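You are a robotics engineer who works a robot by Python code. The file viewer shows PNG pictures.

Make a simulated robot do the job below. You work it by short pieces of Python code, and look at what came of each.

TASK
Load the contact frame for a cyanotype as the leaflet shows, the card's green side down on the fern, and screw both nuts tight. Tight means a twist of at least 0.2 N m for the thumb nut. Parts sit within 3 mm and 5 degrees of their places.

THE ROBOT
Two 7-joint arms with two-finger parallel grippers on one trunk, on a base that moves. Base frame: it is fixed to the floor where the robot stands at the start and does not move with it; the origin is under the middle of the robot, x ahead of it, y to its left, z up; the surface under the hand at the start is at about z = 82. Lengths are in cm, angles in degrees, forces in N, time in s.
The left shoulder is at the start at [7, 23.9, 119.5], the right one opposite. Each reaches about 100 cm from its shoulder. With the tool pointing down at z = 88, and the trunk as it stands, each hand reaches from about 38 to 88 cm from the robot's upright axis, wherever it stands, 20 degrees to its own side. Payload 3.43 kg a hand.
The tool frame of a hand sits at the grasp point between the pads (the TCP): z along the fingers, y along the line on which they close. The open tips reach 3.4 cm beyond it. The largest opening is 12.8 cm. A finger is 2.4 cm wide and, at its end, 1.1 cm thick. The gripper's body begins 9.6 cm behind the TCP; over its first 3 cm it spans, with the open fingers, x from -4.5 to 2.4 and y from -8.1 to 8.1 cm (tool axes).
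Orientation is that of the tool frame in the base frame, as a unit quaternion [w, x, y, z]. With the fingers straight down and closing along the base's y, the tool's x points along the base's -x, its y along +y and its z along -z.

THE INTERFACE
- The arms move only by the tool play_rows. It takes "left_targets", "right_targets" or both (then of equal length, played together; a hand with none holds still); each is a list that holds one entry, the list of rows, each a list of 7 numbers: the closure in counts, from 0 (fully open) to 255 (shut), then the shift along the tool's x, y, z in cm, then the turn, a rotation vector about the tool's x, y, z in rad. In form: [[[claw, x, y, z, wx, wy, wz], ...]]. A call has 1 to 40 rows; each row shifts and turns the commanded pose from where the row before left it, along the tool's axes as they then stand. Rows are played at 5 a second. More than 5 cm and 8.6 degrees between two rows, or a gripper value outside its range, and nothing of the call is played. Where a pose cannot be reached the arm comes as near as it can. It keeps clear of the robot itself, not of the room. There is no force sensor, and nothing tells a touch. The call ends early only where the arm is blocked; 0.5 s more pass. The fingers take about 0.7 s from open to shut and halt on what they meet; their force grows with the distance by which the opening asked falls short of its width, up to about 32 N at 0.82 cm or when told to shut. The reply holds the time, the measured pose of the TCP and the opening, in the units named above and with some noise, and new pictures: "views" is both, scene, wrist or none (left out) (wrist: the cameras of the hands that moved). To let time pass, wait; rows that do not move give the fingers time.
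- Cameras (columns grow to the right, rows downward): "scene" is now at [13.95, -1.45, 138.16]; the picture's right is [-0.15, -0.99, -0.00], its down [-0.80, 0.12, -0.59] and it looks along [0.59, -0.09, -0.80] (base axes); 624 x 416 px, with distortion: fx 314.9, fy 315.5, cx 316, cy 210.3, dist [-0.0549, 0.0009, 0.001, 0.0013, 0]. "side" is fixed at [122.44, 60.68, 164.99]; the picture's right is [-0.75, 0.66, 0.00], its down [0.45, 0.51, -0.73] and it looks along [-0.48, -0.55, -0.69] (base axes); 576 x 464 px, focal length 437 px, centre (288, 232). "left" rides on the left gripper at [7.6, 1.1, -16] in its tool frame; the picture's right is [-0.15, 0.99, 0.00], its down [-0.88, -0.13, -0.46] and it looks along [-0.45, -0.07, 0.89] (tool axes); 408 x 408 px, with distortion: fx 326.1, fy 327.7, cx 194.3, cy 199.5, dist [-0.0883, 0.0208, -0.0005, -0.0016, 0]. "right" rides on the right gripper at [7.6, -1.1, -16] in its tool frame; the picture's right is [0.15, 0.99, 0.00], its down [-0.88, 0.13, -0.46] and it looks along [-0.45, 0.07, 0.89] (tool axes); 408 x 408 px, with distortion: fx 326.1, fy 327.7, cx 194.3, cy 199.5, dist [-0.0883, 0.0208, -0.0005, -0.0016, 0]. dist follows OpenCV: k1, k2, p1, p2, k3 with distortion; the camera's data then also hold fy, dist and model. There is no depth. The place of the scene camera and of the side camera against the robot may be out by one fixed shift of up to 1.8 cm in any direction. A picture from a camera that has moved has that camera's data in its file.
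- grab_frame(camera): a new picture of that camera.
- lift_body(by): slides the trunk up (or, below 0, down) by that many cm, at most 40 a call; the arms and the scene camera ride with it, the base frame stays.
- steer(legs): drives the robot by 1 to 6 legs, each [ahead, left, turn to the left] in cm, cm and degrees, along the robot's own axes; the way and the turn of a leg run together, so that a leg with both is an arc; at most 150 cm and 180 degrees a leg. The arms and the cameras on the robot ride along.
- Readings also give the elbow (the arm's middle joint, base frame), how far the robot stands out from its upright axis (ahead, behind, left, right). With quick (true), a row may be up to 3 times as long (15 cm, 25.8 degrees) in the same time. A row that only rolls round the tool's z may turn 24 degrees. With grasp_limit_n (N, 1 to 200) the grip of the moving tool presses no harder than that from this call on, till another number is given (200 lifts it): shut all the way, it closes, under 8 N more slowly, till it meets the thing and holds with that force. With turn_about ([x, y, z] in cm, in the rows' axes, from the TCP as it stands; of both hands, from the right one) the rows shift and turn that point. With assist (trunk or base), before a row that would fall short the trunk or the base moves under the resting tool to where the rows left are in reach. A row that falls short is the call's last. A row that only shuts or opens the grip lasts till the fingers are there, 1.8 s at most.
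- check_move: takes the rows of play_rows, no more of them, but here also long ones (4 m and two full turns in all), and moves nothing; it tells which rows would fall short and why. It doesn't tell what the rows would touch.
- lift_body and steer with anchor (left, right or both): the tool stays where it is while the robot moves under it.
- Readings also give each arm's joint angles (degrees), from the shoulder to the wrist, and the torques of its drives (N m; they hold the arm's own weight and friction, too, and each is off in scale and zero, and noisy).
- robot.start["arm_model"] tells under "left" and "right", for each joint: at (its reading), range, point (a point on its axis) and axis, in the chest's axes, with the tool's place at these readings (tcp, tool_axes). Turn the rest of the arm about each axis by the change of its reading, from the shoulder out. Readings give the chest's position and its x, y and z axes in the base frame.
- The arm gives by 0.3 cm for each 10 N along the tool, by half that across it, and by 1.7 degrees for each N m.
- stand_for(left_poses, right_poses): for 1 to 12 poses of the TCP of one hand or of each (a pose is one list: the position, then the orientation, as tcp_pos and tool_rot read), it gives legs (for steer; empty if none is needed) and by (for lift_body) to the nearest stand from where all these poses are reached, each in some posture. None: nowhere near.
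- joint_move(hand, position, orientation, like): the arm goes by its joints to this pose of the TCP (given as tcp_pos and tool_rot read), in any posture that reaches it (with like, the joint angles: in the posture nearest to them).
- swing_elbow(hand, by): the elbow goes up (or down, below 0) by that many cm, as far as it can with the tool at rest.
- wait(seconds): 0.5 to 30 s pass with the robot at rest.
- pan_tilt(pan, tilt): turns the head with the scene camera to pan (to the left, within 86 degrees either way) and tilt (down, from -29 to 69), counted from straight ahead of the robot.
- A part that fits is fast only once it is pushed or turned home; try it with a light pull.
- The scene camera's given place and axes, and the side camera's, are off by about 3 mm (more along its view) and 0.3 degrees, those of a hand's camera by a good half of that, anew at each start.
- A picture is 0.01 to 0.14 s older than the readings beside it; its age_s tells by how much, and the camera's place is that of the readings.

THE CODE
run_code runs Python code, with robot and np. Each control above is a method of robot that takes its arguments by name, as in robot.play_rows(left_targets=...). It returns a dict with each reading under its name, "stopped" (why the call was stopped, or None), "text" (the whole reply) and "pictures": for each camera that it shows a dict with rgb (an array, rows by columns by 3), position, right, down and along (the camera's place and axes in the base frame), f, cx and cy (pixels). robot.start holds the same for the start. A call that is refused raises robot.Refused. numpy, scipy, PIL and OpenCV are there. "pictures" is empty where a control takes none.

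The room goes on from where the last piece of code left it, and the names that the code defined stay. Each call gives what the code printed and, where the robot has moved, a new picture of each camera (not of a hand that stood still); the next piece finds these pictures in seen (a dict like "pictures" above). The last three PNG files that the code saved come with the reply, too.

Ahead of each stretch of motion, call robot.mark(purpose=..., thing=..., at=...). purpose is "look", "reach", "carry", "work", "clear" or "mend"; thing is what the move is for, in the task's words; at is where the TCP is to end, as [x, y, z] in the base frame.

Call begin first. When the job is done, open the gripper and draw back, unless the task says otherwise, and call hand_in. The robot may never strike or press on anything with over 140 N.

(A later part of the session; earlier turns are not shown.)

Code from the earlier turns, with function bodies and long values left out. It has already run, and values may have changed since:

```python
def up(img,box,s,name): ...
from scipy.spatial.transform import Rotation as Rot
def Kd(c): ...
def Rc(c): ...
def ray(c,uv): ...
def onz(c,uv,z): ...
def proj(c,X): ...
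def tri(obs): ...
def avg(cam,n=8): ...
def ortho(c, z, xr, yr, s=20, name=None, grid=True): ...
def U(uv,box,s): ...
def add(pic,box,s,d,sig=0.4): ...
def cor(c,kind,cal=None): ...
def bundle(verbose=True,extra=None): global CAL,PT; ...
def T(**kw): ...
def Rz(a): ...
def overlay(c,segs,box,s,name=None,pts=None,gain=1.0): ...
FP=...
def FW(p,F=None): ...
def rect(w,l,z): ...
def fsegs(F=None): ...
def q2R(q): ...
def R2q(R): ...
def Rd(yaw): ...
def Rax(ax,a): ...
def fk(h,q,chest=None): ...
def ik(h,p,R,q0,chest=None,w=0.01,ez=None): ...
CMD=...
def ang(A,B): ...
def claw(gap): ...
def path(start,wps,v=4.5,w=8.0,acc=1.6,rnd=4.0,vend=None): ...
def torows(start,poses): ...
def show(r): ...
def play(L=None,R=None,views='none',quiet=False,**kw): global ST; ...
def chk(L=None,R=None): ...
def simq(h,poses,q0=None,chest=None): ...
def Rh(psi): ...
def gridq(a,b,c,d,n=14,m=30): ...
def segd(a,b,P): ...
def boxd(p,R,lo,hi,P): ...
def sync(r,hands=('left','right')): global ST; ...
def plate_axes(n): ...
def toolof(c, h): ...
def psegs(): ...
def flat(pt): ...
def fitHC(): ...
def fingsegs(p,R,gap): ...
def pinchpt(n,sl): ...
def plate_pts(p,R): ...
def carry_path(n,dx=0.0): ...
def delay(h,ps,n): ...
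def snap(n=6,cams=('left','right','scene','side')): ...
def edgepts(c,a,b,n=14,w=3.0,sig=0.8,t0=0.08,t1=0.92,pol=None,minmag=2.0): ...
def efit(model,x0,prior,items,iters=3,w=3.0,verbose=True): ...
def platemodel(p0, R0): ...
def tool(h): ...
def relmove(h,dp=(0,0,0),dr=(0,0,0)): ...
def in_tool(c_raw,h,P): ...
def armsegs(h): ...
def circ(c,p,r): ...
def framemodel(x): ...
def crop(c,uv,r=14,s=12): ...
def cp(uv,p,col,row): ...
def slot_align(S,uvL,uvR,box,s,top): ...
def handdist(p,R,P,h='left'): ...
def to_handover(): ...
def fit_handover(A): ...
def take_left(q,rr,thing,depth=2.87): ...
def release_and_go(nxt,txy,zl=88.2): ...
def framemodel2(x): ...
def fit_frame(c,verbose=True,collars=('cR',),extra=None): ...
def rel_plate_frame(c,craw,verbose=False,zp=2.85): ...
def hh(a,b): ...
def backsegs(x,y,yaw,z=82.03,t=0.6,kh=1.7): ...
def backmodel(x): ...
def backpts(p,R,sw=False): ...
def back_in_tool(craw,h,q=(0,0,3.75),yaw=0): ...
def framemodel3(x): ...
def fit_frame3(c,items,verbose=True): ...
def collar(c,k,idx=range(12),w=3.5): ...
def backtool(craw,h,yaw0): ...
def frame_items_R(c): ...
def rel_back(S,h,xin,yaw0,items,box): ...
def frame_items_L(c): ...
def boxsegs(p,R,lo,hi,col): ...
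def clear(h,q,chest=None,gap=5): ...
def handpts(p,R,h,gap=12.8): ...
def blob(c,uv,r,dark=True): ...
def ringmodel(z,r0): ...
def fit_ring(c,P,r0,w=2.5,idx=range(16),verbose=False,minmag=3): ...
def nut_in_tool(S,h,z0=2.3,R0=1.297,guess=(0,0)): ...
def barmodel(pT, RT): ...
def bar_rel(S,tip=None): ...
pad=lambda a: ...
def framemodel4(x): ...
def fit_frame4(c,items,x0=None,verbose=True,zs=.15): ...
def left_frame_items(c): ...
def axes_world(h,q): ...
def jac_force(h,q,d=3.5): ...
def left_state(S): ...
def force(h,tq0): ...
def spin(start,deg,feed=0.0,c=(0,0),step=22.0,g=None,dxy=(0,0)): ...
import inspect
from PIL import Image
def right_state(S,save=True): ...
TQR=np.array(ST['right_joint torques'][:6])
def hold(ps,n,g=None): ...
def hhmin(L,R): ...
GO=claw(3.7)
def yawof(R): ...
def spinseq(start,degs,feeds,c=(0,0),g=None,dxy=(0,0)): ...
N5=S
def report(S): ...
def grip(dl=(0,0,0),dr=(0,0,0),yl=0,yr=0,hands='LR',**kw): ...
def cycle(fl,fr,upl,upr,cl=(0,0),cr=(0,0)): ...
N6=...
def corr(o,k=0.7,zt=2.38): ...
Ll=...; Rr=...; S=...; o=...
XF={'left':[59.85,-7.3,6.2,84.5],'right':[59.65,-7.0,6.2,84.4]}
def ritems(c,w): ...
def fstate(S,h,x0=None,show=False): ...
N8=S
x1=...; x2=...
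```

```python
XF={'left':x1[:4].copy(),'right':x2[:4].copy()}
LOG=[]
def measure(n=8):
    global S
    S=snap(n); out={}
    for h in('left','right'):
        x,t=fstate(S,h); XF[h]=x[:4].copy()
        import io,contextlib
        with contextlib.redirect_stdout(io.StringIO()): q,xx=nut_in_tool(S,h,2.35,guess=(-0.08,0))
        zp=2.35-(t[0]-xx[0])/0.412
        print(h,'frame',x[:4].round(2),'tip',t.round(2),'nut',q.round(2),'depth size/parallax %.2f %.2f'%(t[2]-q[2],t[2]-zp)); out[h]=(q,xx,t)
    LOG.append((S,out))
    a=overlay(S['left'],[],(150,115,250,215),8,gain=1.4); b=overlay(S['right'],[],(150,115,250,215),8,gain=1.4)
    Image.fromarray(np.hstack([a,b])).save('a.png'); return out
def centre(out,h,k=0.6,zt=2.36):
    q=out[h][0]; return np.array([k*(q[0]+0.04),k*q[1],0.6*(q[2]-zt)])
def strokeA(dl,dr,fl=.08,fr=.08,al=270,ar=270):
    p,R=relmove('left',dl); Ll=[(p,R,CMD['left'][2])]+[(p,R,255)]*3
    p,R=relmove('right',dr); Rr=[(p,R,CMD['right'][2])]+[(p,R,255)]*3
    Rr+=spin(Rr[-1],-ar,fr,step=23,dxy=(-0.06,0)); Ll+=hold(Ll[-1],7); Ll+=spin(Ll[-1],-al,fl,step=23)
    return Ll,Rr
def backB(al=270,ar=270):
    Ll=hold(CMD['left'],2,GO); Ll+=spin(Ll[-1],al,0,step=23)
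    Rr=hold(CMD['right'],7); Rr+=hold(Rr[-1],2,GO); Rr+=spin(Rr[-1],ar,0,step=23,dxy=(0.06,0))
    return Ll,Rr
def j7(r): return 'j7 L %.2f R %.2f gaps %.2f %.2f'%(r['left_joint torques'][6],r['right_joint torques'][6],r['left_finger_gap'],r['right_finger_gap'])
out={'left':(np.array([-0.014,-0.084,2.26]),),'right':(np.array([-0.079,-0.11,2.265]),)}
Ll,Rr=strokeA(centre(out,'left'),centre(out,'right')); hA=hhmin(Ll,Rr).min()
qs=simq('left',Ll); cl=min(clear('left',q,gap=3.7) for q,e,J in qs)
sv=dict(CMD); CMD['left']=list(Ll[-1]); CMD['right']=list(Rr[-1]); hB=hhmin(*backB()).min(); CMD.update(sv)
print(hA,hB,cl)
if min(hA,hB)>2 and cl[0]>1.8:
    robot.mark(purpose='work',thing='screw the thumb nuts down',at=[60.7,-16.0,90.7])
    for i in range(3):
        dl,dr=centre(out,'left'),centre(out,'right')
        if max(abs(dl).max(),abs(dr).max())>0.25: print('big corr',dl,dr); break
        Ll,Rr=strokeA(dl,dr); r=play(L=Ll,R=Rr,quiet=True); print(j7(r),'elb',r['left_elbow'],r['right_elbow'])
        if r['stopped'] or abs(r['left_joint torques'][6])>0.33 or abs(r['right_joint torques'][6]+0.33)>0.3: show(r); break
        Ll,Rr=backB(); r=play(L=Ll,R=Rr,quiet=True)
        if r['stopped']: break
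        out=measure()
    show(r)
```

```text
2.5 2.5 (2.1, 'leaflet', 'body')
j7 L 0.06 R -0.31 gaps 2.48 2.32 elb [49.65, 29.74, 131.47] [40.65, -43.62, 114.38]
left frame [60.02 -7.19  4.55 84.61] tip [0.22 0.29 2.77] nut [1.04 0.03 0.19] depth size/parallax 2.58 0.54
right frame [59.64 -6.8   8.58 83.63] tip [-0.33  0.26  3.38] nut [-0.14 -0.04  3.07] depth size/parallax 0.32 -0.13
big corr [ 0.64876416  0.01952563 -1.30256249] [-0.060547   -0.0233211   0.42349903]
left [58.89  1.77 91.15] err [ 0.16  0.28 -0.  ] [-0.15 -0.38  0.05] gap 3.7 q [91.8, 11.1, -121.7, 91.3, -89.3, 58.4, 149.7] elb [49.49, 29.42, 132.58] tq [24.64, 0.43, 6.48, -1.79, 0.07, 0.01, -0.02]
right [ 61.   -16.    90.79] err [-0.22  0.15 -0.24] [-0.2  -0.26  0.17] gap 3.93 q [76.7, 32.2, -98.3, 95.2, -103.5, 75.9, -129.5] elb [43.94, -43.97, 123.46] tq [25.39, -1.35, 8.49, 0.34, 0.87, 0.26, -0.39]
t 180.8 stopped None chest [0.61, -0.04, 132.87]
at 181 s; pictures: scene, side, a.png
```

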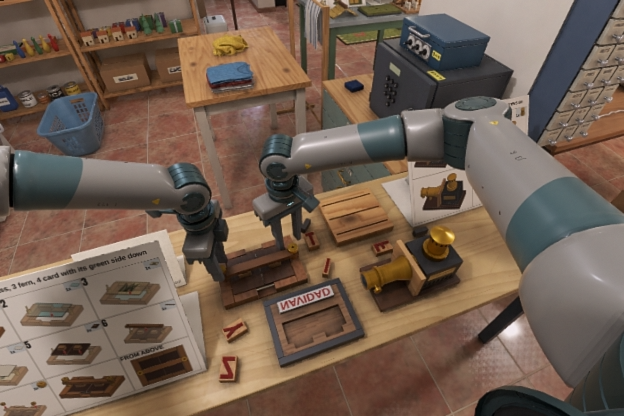

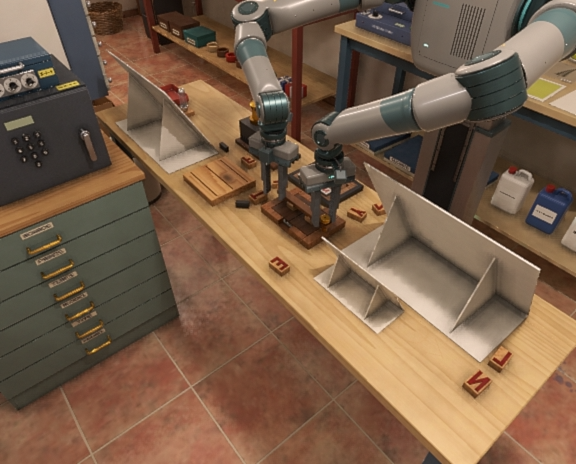

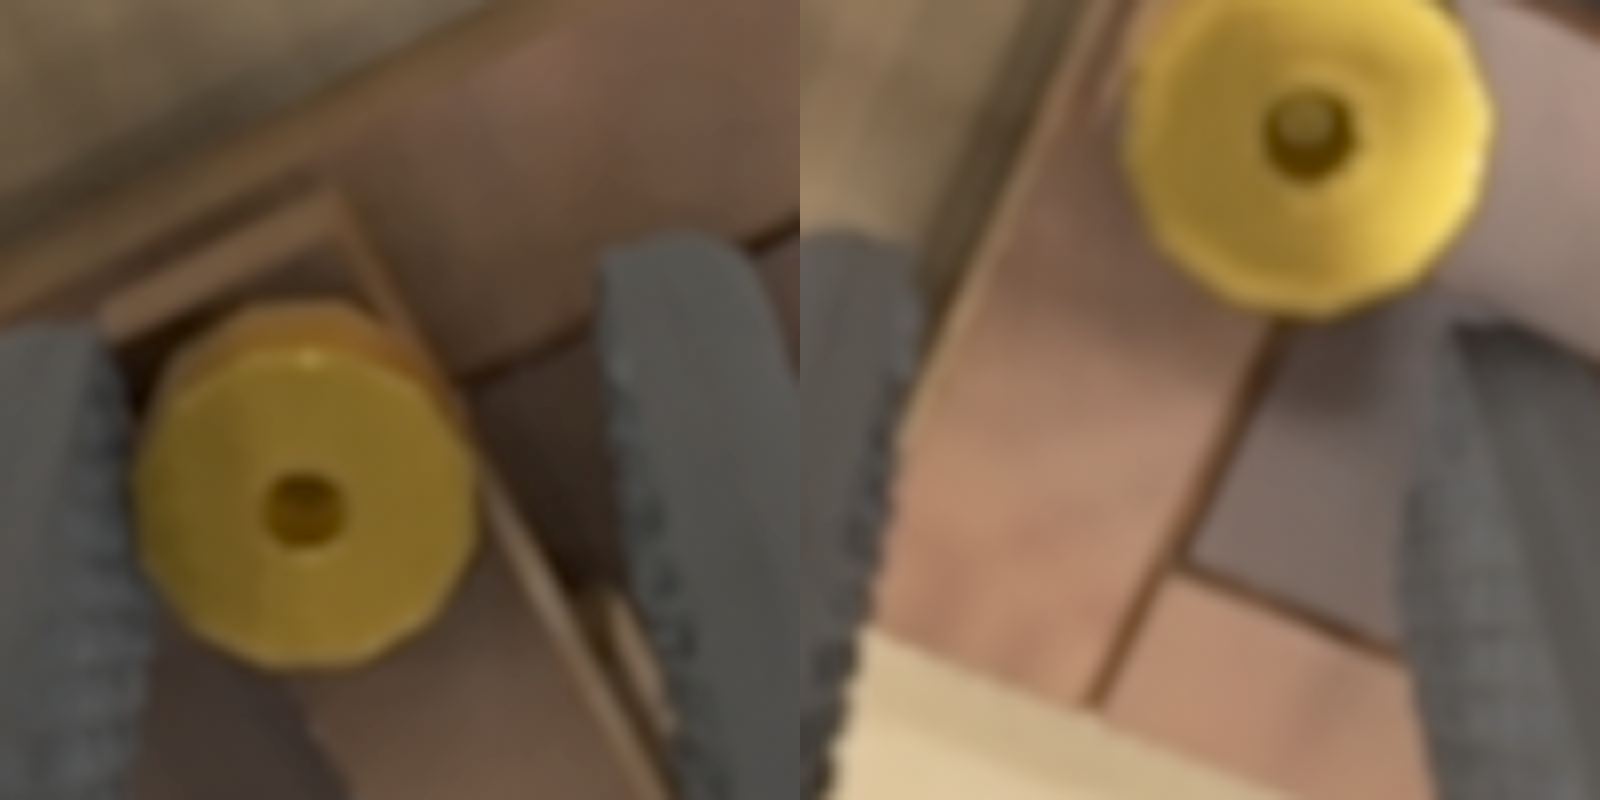

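```python
N9=S
a=overlay(S['left'],[],(0,0,408,320),3,gain=1.4); b=overlay(S['right'],[],(0,0,408,320),3,gain=1.2)
Image.fromarray(np.vstack([a,b])).save('a.png')
a=overlay(N8['scene'],[],(190,200,340,320),6,gain=1.3); b=overlay(S['scene'],[],(190,200,340,320),6,gain=1.3)
Image.fromarray(np.hstack([a,b])).save('b.png')
a=overlay(N8['side'],[],(240,150,360,260),8,gain=1.3); b=overlay(S['side'],[],(240,150,360,260),8,gain=1.3)
Image.fromarray(np.hstack([a,b])).save('c.png')
print(CMD['right'][0],CMD['left'][0]); print(force('right',TQR))
```

```text
[ 61.22302552 -16.15350177  91.0332214 ] [58.73253905  1.48894212 91.15462303]
[3.4 0.8 0.5]
at 181 s; pictures: a.png, b.png, c.png
```

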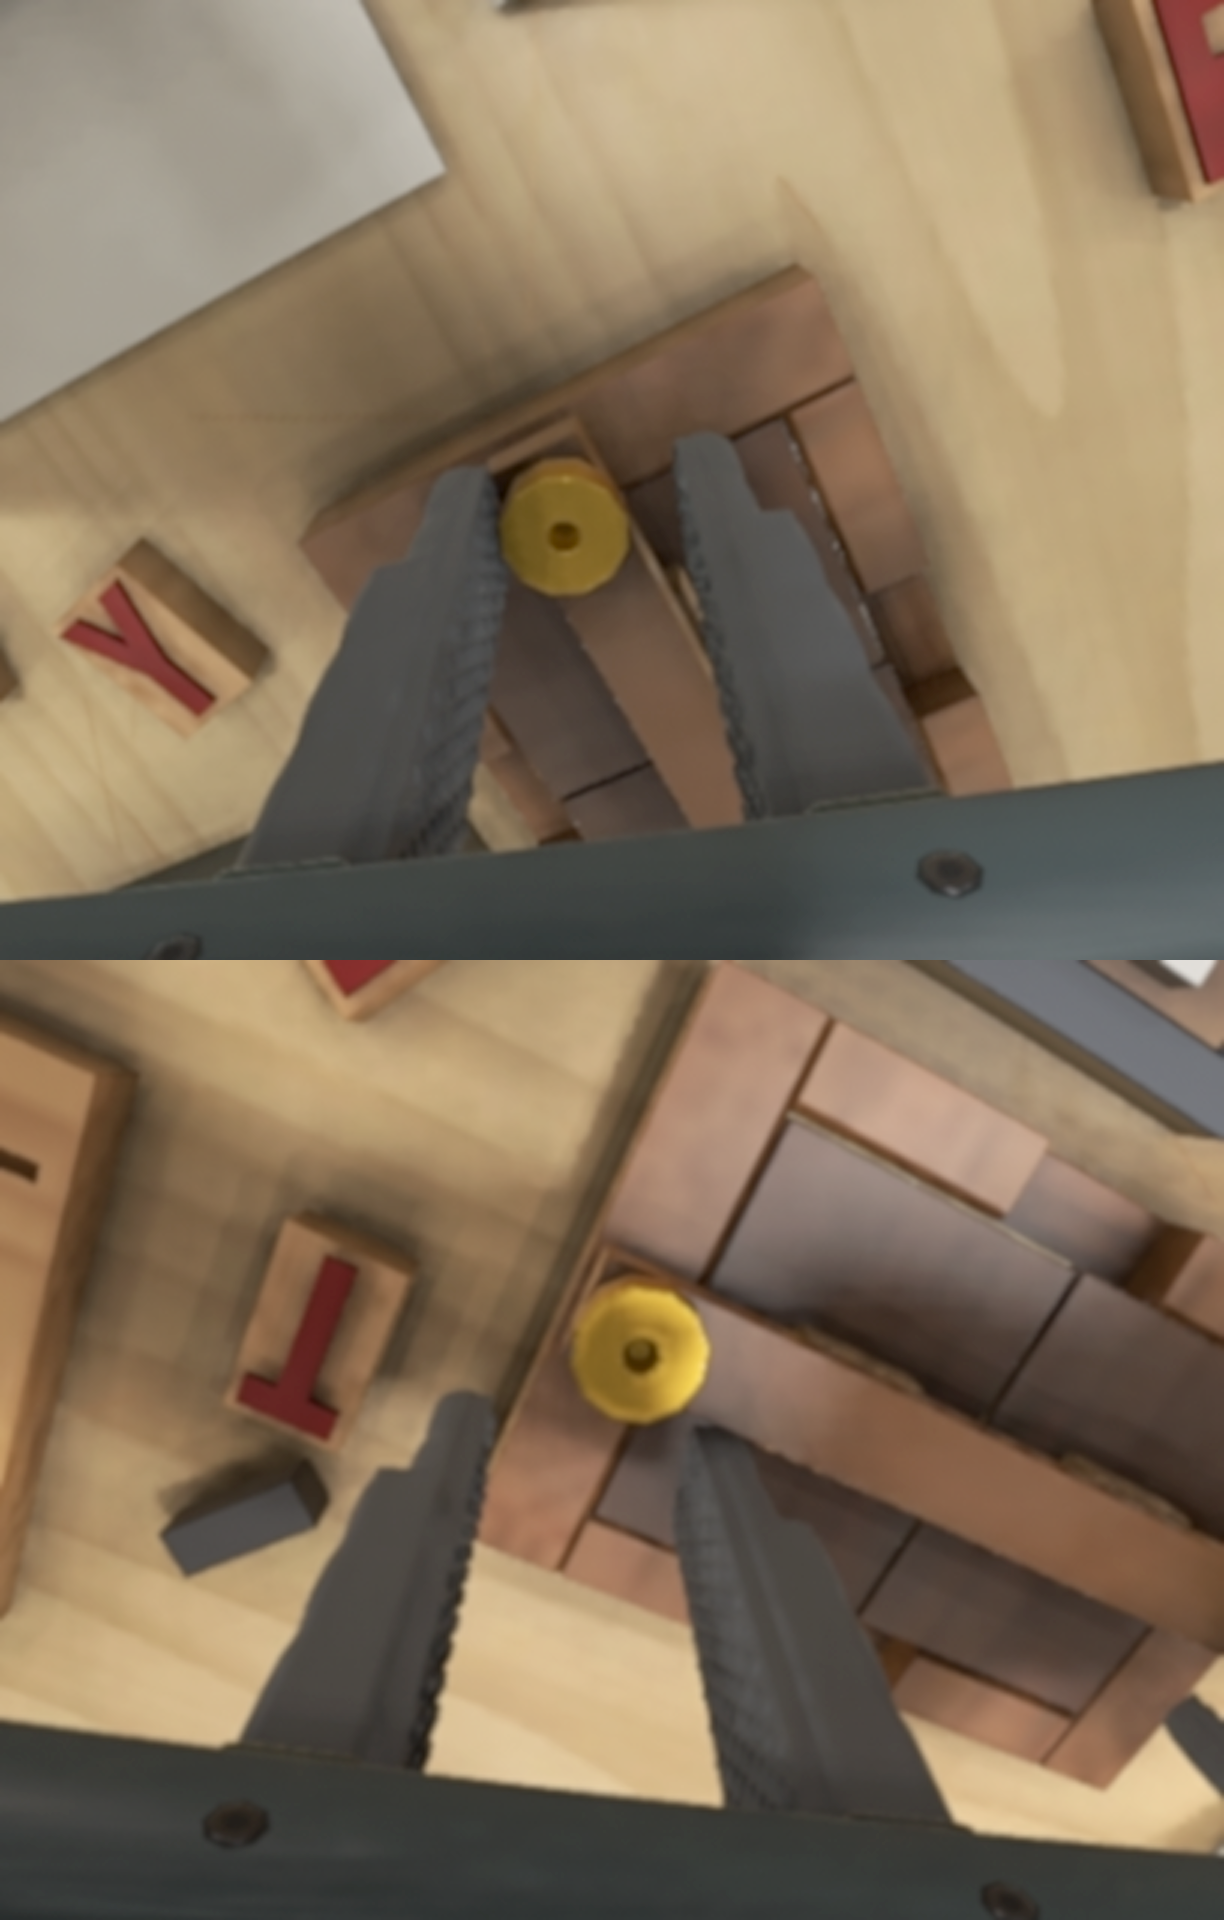

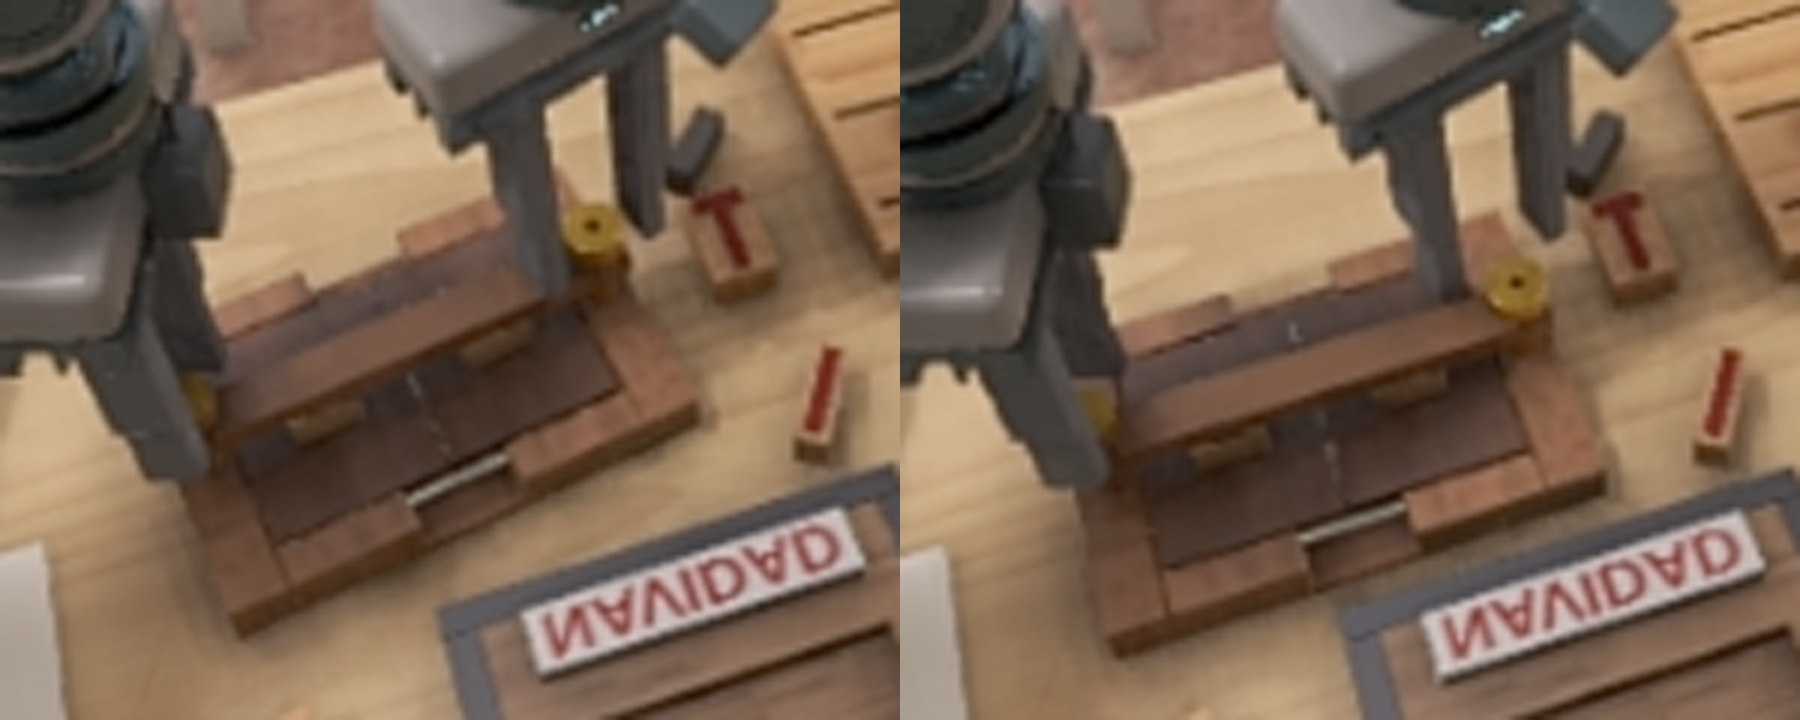

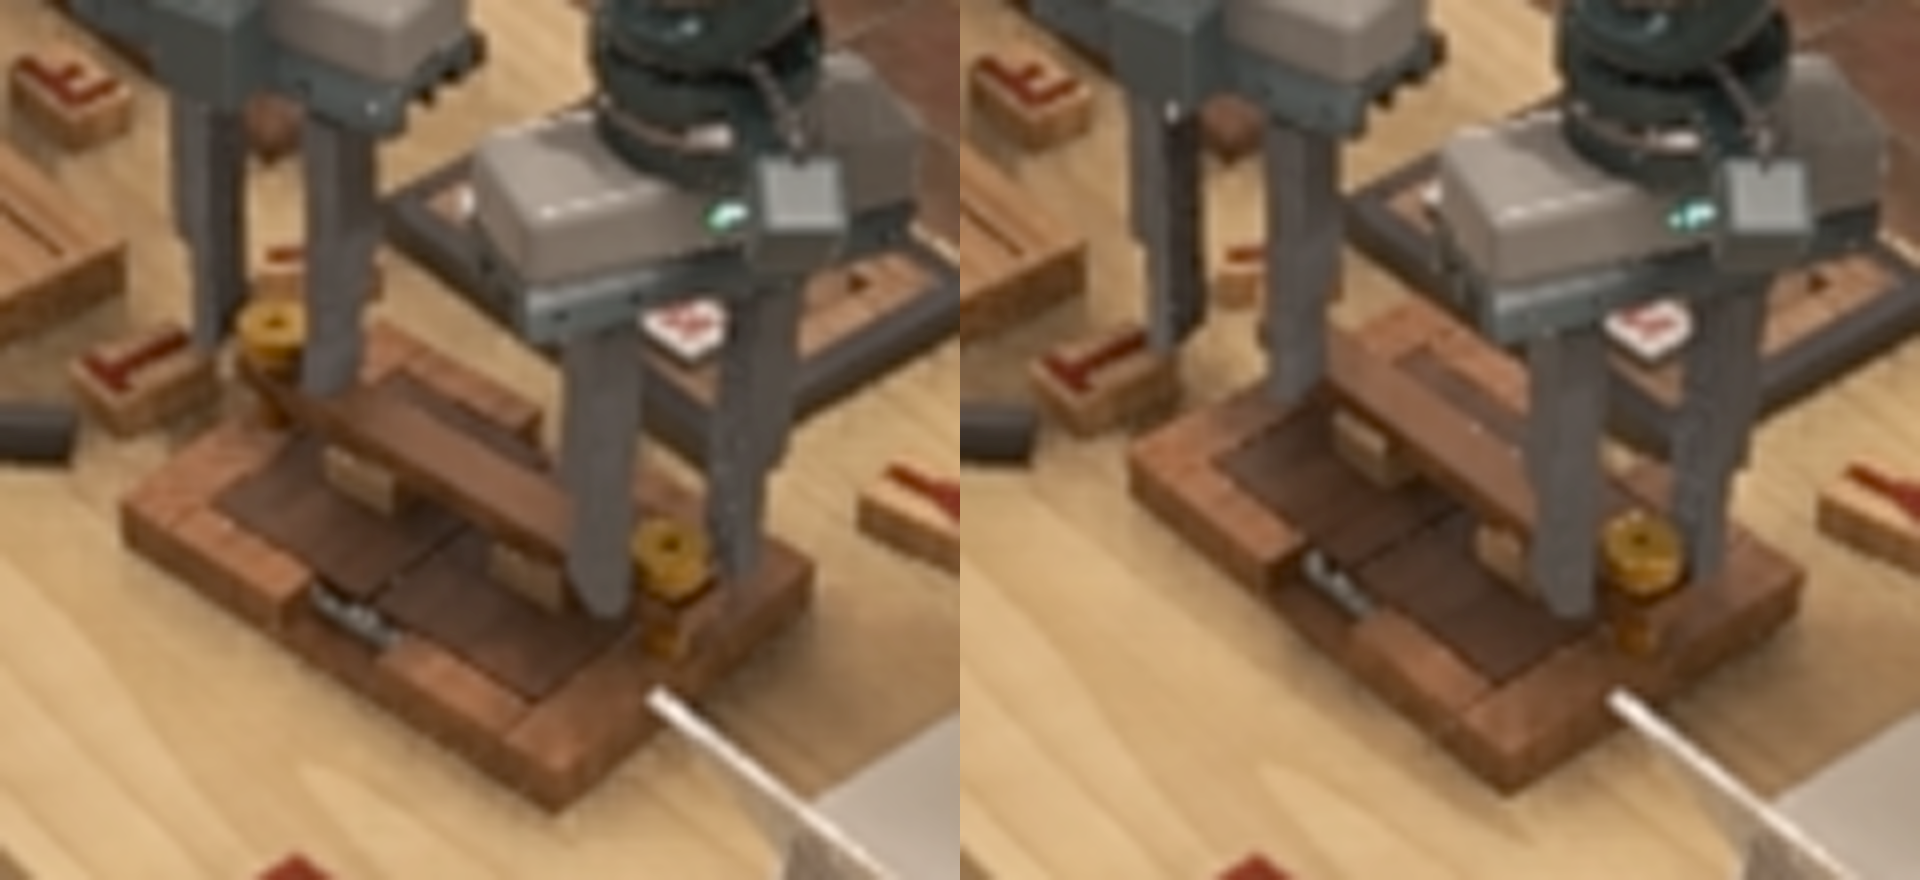

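```python
c=S['right']
# rough frame from picked corners
for nm,uv in (('NRcorner',(713/3,(962-960)/3)),('FLcorner',(1103/3,(1787-960)/3)),('nNRout',(1047/3,(1142-960)/3))):
    print(nm,onz(c,np.array(uv),84.4).round(2))
cl=S['left']
for nm,uv in (('FL',(816/3,277/3)),('NL',(300/3,543/3))): print(nm,onz(cl,np.array(uv),84.55).round(2))
x=np.array([58.3,-7.1,-2.0,84.4])
def ritems2(c,w): return [(c,'NR',dict(t0=.15,w=w,n=10)),(c,'FR',dict(t0=.05,t1=.45,w=w,n=6)),(c,'FL',dict(t0=.1,t1=.9,w=w,n=8)),(c,'R',dict(t0=.1,t1=.4,w=w,n=6)),(c,'R',dict(t0=.65,t1=.85,w=w,n=4)),(c,'nNL',dict(n=5,t0=.2,t1=.85,w=w)),(c,'nNR',dict(n=5,t0=.2,t1=.85,w=w)),(c,'nFL',dict(n=5,t0=.2,t1=.85,w=w))]
overlay(c,list(framemodel4(list(x)+[7.04,10.27,.82,2.21]).values()),(140,0,408,300),4,'a.png',gain=1.3)
```

```text
NRcorner [ 50.97 -17.4   84.4 ]
FLcorner [65.13  2.95 84.4 ]
nNRout [51.02 -9.26 84.4 ]
FL [65.53  2.77 84.55]
NL [51.52  2.97 84.55]
at 181 s; pictures: a.png
```

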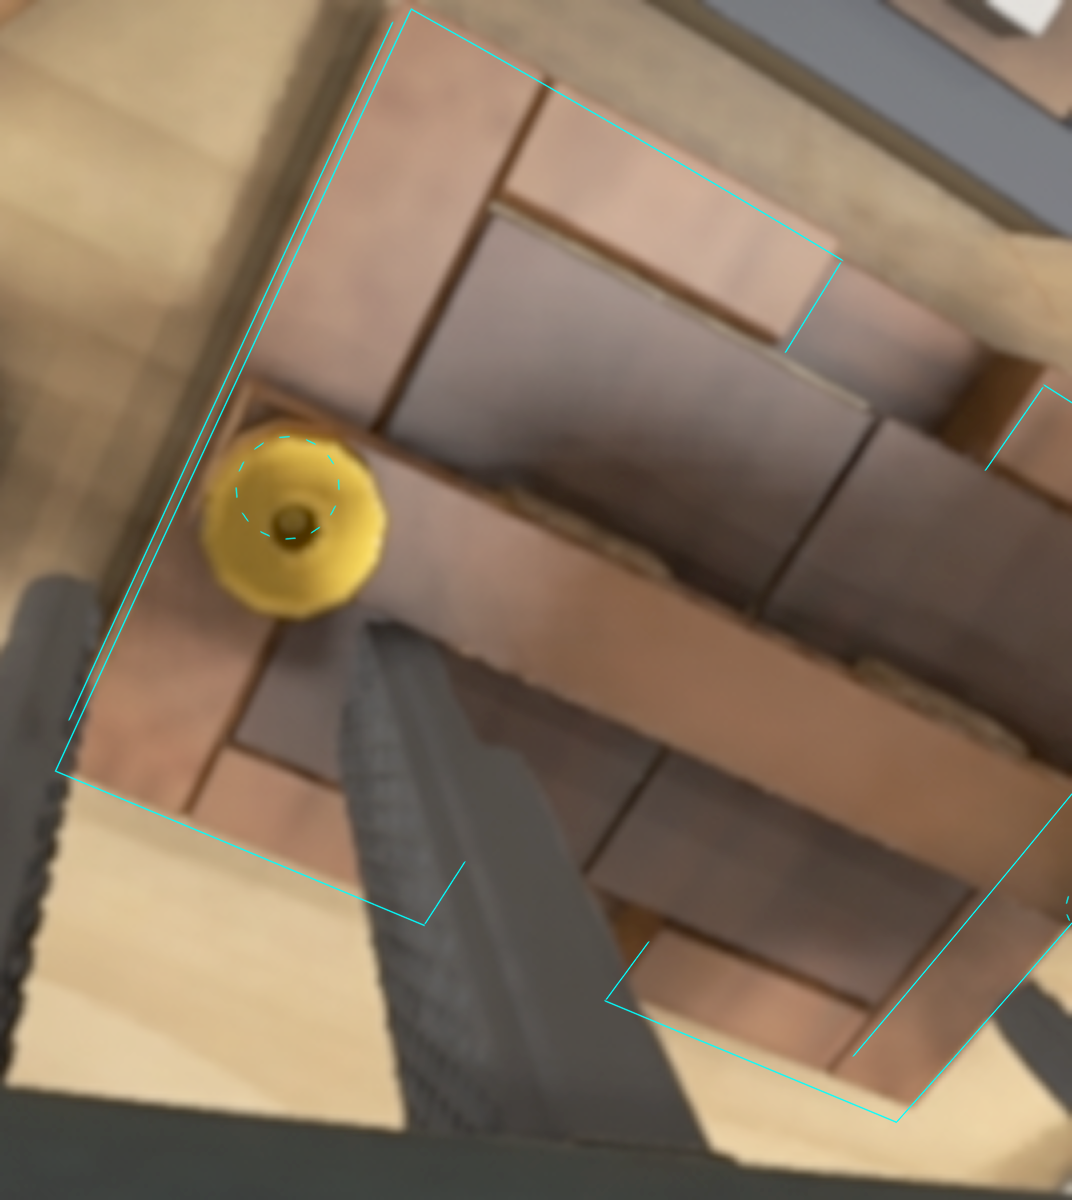

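```python
x=np.array([58.08,-7.2,-0.4,84.4])
for k in range(3): x=fit_frame4(c,ritems2(c,3),x[:4],verbose=k==2)
xr=x; print('right cam',xr.round(2))
x=np.array([58.4,-7.4,-0.6,84.55])
for k in range(3): x=fit_frame4(cl,[(cl,'FL',dict(w=2.5)),(cl,'FR',dict(t0=.65,w=2.5,n=8)),(cl,'NL',dict(t0=.02,t1=.22,n=5,w=2.5)),(cl,'Lb',dict(t0=.62,t1=.95,n=8,w=2)),(cl,'nFL',dict(n=5,t0=.2,t1=.85,w=2)),(cl,'nFR',dict(n=5,t0=.2,t1=.85,w=2))],x[:4],verbose=k==2)
xl=x; print('left cam',xl.round(2))
def barseg(xf,h,w=1.1,L=10.0,dx=0):
    F=dict(FP,x=xf[0],y=xf[1],yaw=xf[2]); z=xf[3]+h
    P=[FW((dx+a*w,b*L,z),F) for a,b in((-1,-1),(-1,1),(1,1),(1,-1))]
    return {'bN':(P[0],P[1]),'bL':(P[1],P[2]),'bF':(P[3],P[2]),'bR':(P[0],P[3])}
overlay(c,list(framemodel4(xr).values())+[(a,b,(255,0,255)) for a,b in barseg(xr,2.7).values()],(140,0,408,300),4,'a.png',gain=1.3)
overlay(cl,list(framemodel4(xl).values())+[(a,b,(255,0,255)) for a,b in barseg(xl,2.7).values()],(90,70,360,300),4,'b.png',gain=1.5)
for h,xx,sy in(('right',xr,-1),('left',xl,1)):
    F=dict(FP,x=xx[0],y=xx[1],yaw=xx[2]); pT,RT=toolof(S[h+'_raw'],h); tip=FW((0,sy*8.92,xx[3]+3.86),F); t=(tip-pT)@RT
    print(h,'tcp',pT.round(2),'tip',tip.round(2),t.round(2)); nut_in_tool(S,h,2.3,guess=(t[0]-0.1,t[1]-0.05))
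```

```text
NR:10/-0.09/0.33 FR:6/-0.05/0.25 FL:7/-0.08/0.23 R:6/+0.46/0.57 R:4/-0.71/0.00 nNL:5/+0.11/0.05 nNR:5/-0.01/0.04 nFL:5/+0.17/0.49
right cam [58.05 -7.16 -0.95 84.44  7.03 10.4   0.82  2.23]
FL:12/-0.01/0.21 FR:8/-0.05/0.13 NL:5/-0.02/0.09 Lb:8/-0.00/0.06 nFL:5/+0.11/0.40 nFR:5/+0.01/0.04
left cam [58.35 -7.31 -0.85 84.62  7.04 10.26  0.82  2.21]
right tcp [ 60.71 -15.95  90.87] tip [ 57.9  -16.08  88.3 ] [2.76 0.62 2.57]
at z0 [2.724 0.618 1.286 0.335] by size [2.682 0.634 2.459]
left tcp [58.95  1.6  91.24] tip [58.48  1.61 88.48] [-0.16 -0.46  2.76]
at z0 [-0.191 -0.505  1.29   0.301] by size [-0.234 -0.513  2.4  ]
at 181 s; pictures: a.png, b.png
```

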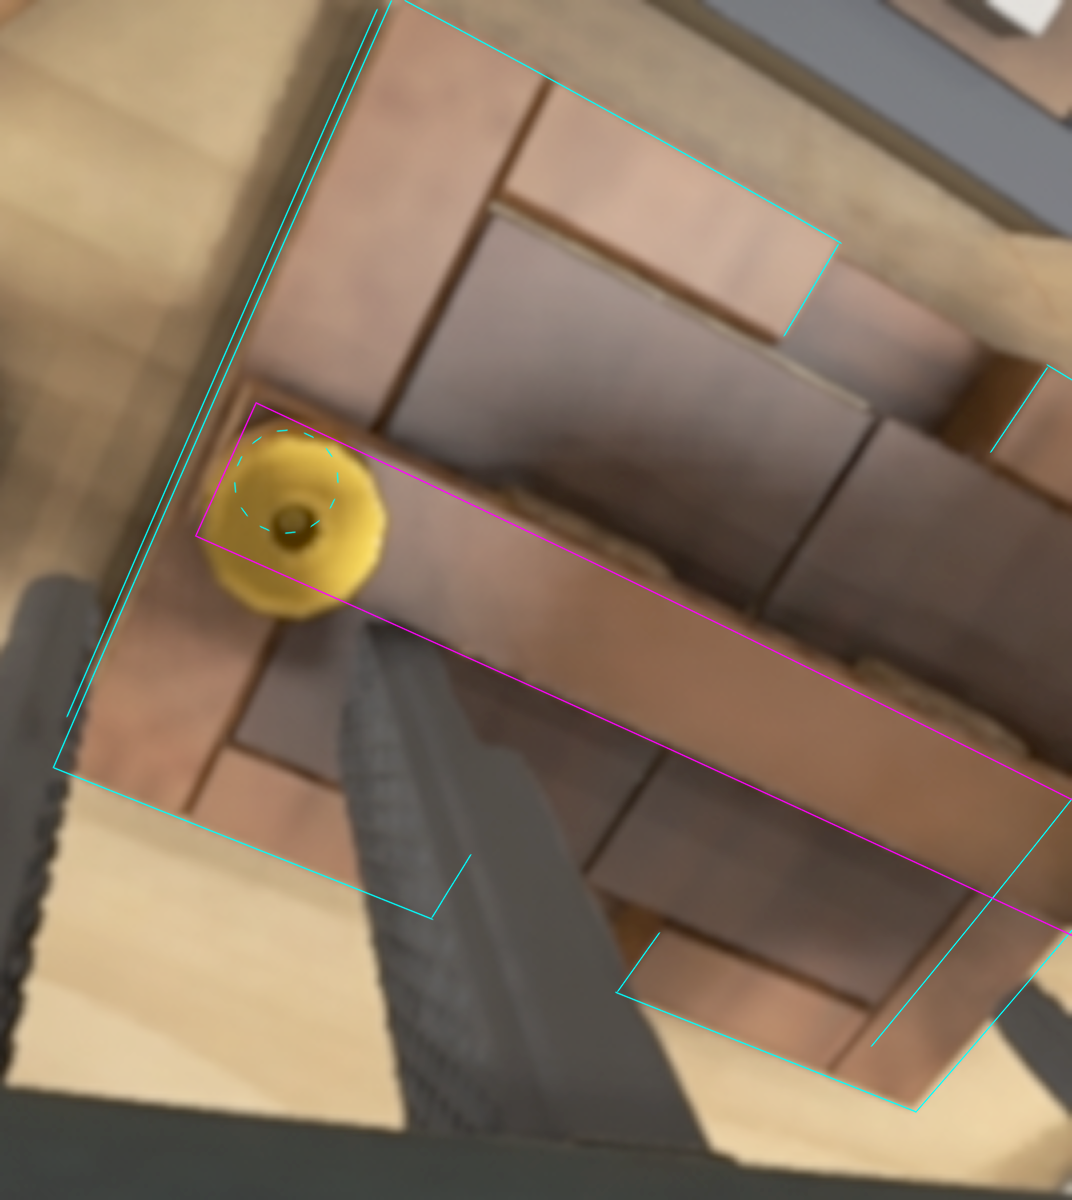

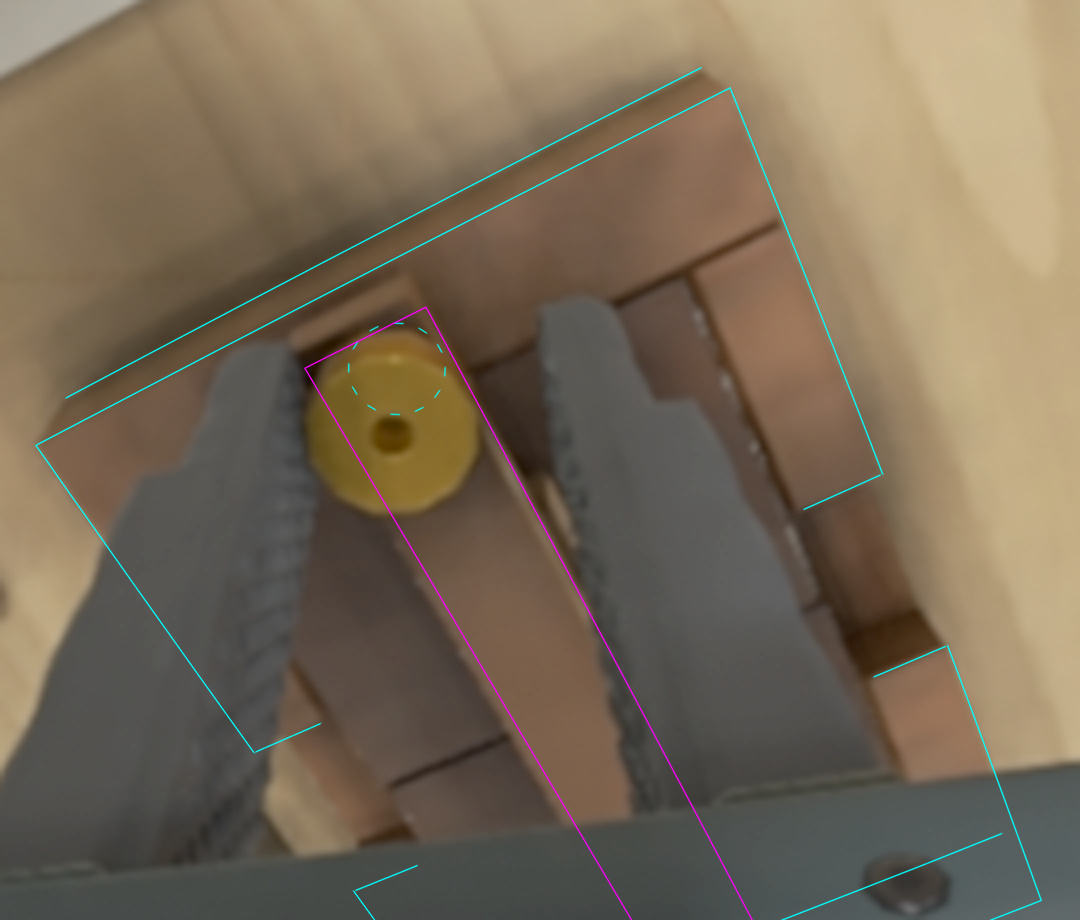

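```python
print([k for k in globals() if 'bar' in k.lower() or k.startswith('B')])
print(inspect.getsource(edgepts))
def toframe(c,xf):
    """camera expressed in frame coordinates (rim top z=0)"""
    Rf=Rz(xf[2]); o=np.array([xf[0],xf[1],xf[3]]); d=dict(c)
    d['position']=(np.array(c['position'])-o)@Rf
    for k in('right','down','along'): d[k]=np.array(c[k])@Rf
    return d
x8l,_=fstate(N8,'left',[60.1,-7.29,6.34,84.6]); x8r,_=fstate(N8,'right',[59.73,-7.09,6.53,84.33])
C8l=toframe(N8['left'],x8l); C8r=toframe(N8['right'],x8r); C9l=toframe(N9['left'],xl); C9r=toframe(N9['right'],xr)
def barbox(x):
    dx,dy,yaw,h,pit,rol,w,L,th=x
    R=Rot.from_euler('zxy',[yaw,pit,rol],degrees=True).as_matrix(); o=np.array([dx,dy,h])
    P=lambda a,b,cz:o+R@np.array([a*w,b*L,-cz*th])
    d={}
    for nm,cz in(('',0),('b',1)):
        d['N'+nm]=(P(-1,-1,cz),P(-1,1,cz)); d['F'+nm]=(P(1,-1,cz),P(1,1,cz)); d['L'+nm]=(P(-1,1,cz),P(1,1,cz)); d['R'+nm]=(P(-1,-1,cz),P(1,-1,cz))
    return d
b0=[0,0,0,2.7,0,0,1.1,10.2,0.9]
ims=[overlay(cc,list(barbox(b0).values()),bx,6,gain=1.5) for cc,bx in((C8l,(150,115,290,275)),(C9l,(150,115,290,275)))]
Image.fromarray(np.hstack(ims)).save('a.png')
ims=[overlay(cc,list(barbox(b0).values()),bx,6,gain=1.3) for cc,bx in((C8r,(165,120,408,260)),(C9r,(165,85,408,250)))]
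Image.fromarray(np.vstack(ims)).save('b.png')
```

```text
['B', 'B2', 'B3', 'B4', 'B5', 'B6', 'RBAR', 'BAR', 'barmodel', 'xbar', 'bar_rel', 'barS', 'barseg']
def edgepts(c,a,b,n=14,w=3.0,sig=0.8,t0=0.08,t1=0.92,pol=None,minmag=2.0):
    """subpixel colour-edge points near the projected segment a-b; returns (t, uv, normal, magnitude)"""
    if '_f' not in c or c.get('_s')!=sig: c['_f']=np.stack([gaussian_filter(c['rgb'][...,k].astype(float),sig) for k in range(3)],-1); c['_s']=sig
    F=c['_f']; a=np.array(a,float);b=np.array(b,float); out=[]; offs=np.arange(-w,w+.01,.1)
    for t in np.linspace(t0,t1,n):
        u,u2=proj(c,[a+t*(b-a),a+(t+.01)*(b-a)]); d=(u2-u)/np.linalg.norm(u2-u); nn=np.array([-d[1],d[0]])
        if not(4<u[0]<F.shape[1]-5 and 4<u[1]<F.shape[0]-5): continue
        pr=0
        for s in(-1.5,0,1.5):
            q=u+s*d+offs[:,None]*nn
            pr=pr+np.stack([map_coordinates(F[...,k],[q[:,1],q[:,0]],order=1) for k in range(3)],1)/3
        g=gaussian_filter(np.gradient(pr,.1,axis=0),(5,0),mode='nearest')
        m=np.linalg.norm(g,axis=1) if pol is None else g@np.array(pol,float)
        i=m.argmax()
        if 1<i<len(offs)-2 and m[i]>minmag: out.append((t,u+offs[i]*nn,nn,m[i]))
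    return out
at 181 s; pictures: a.png, b.png
```

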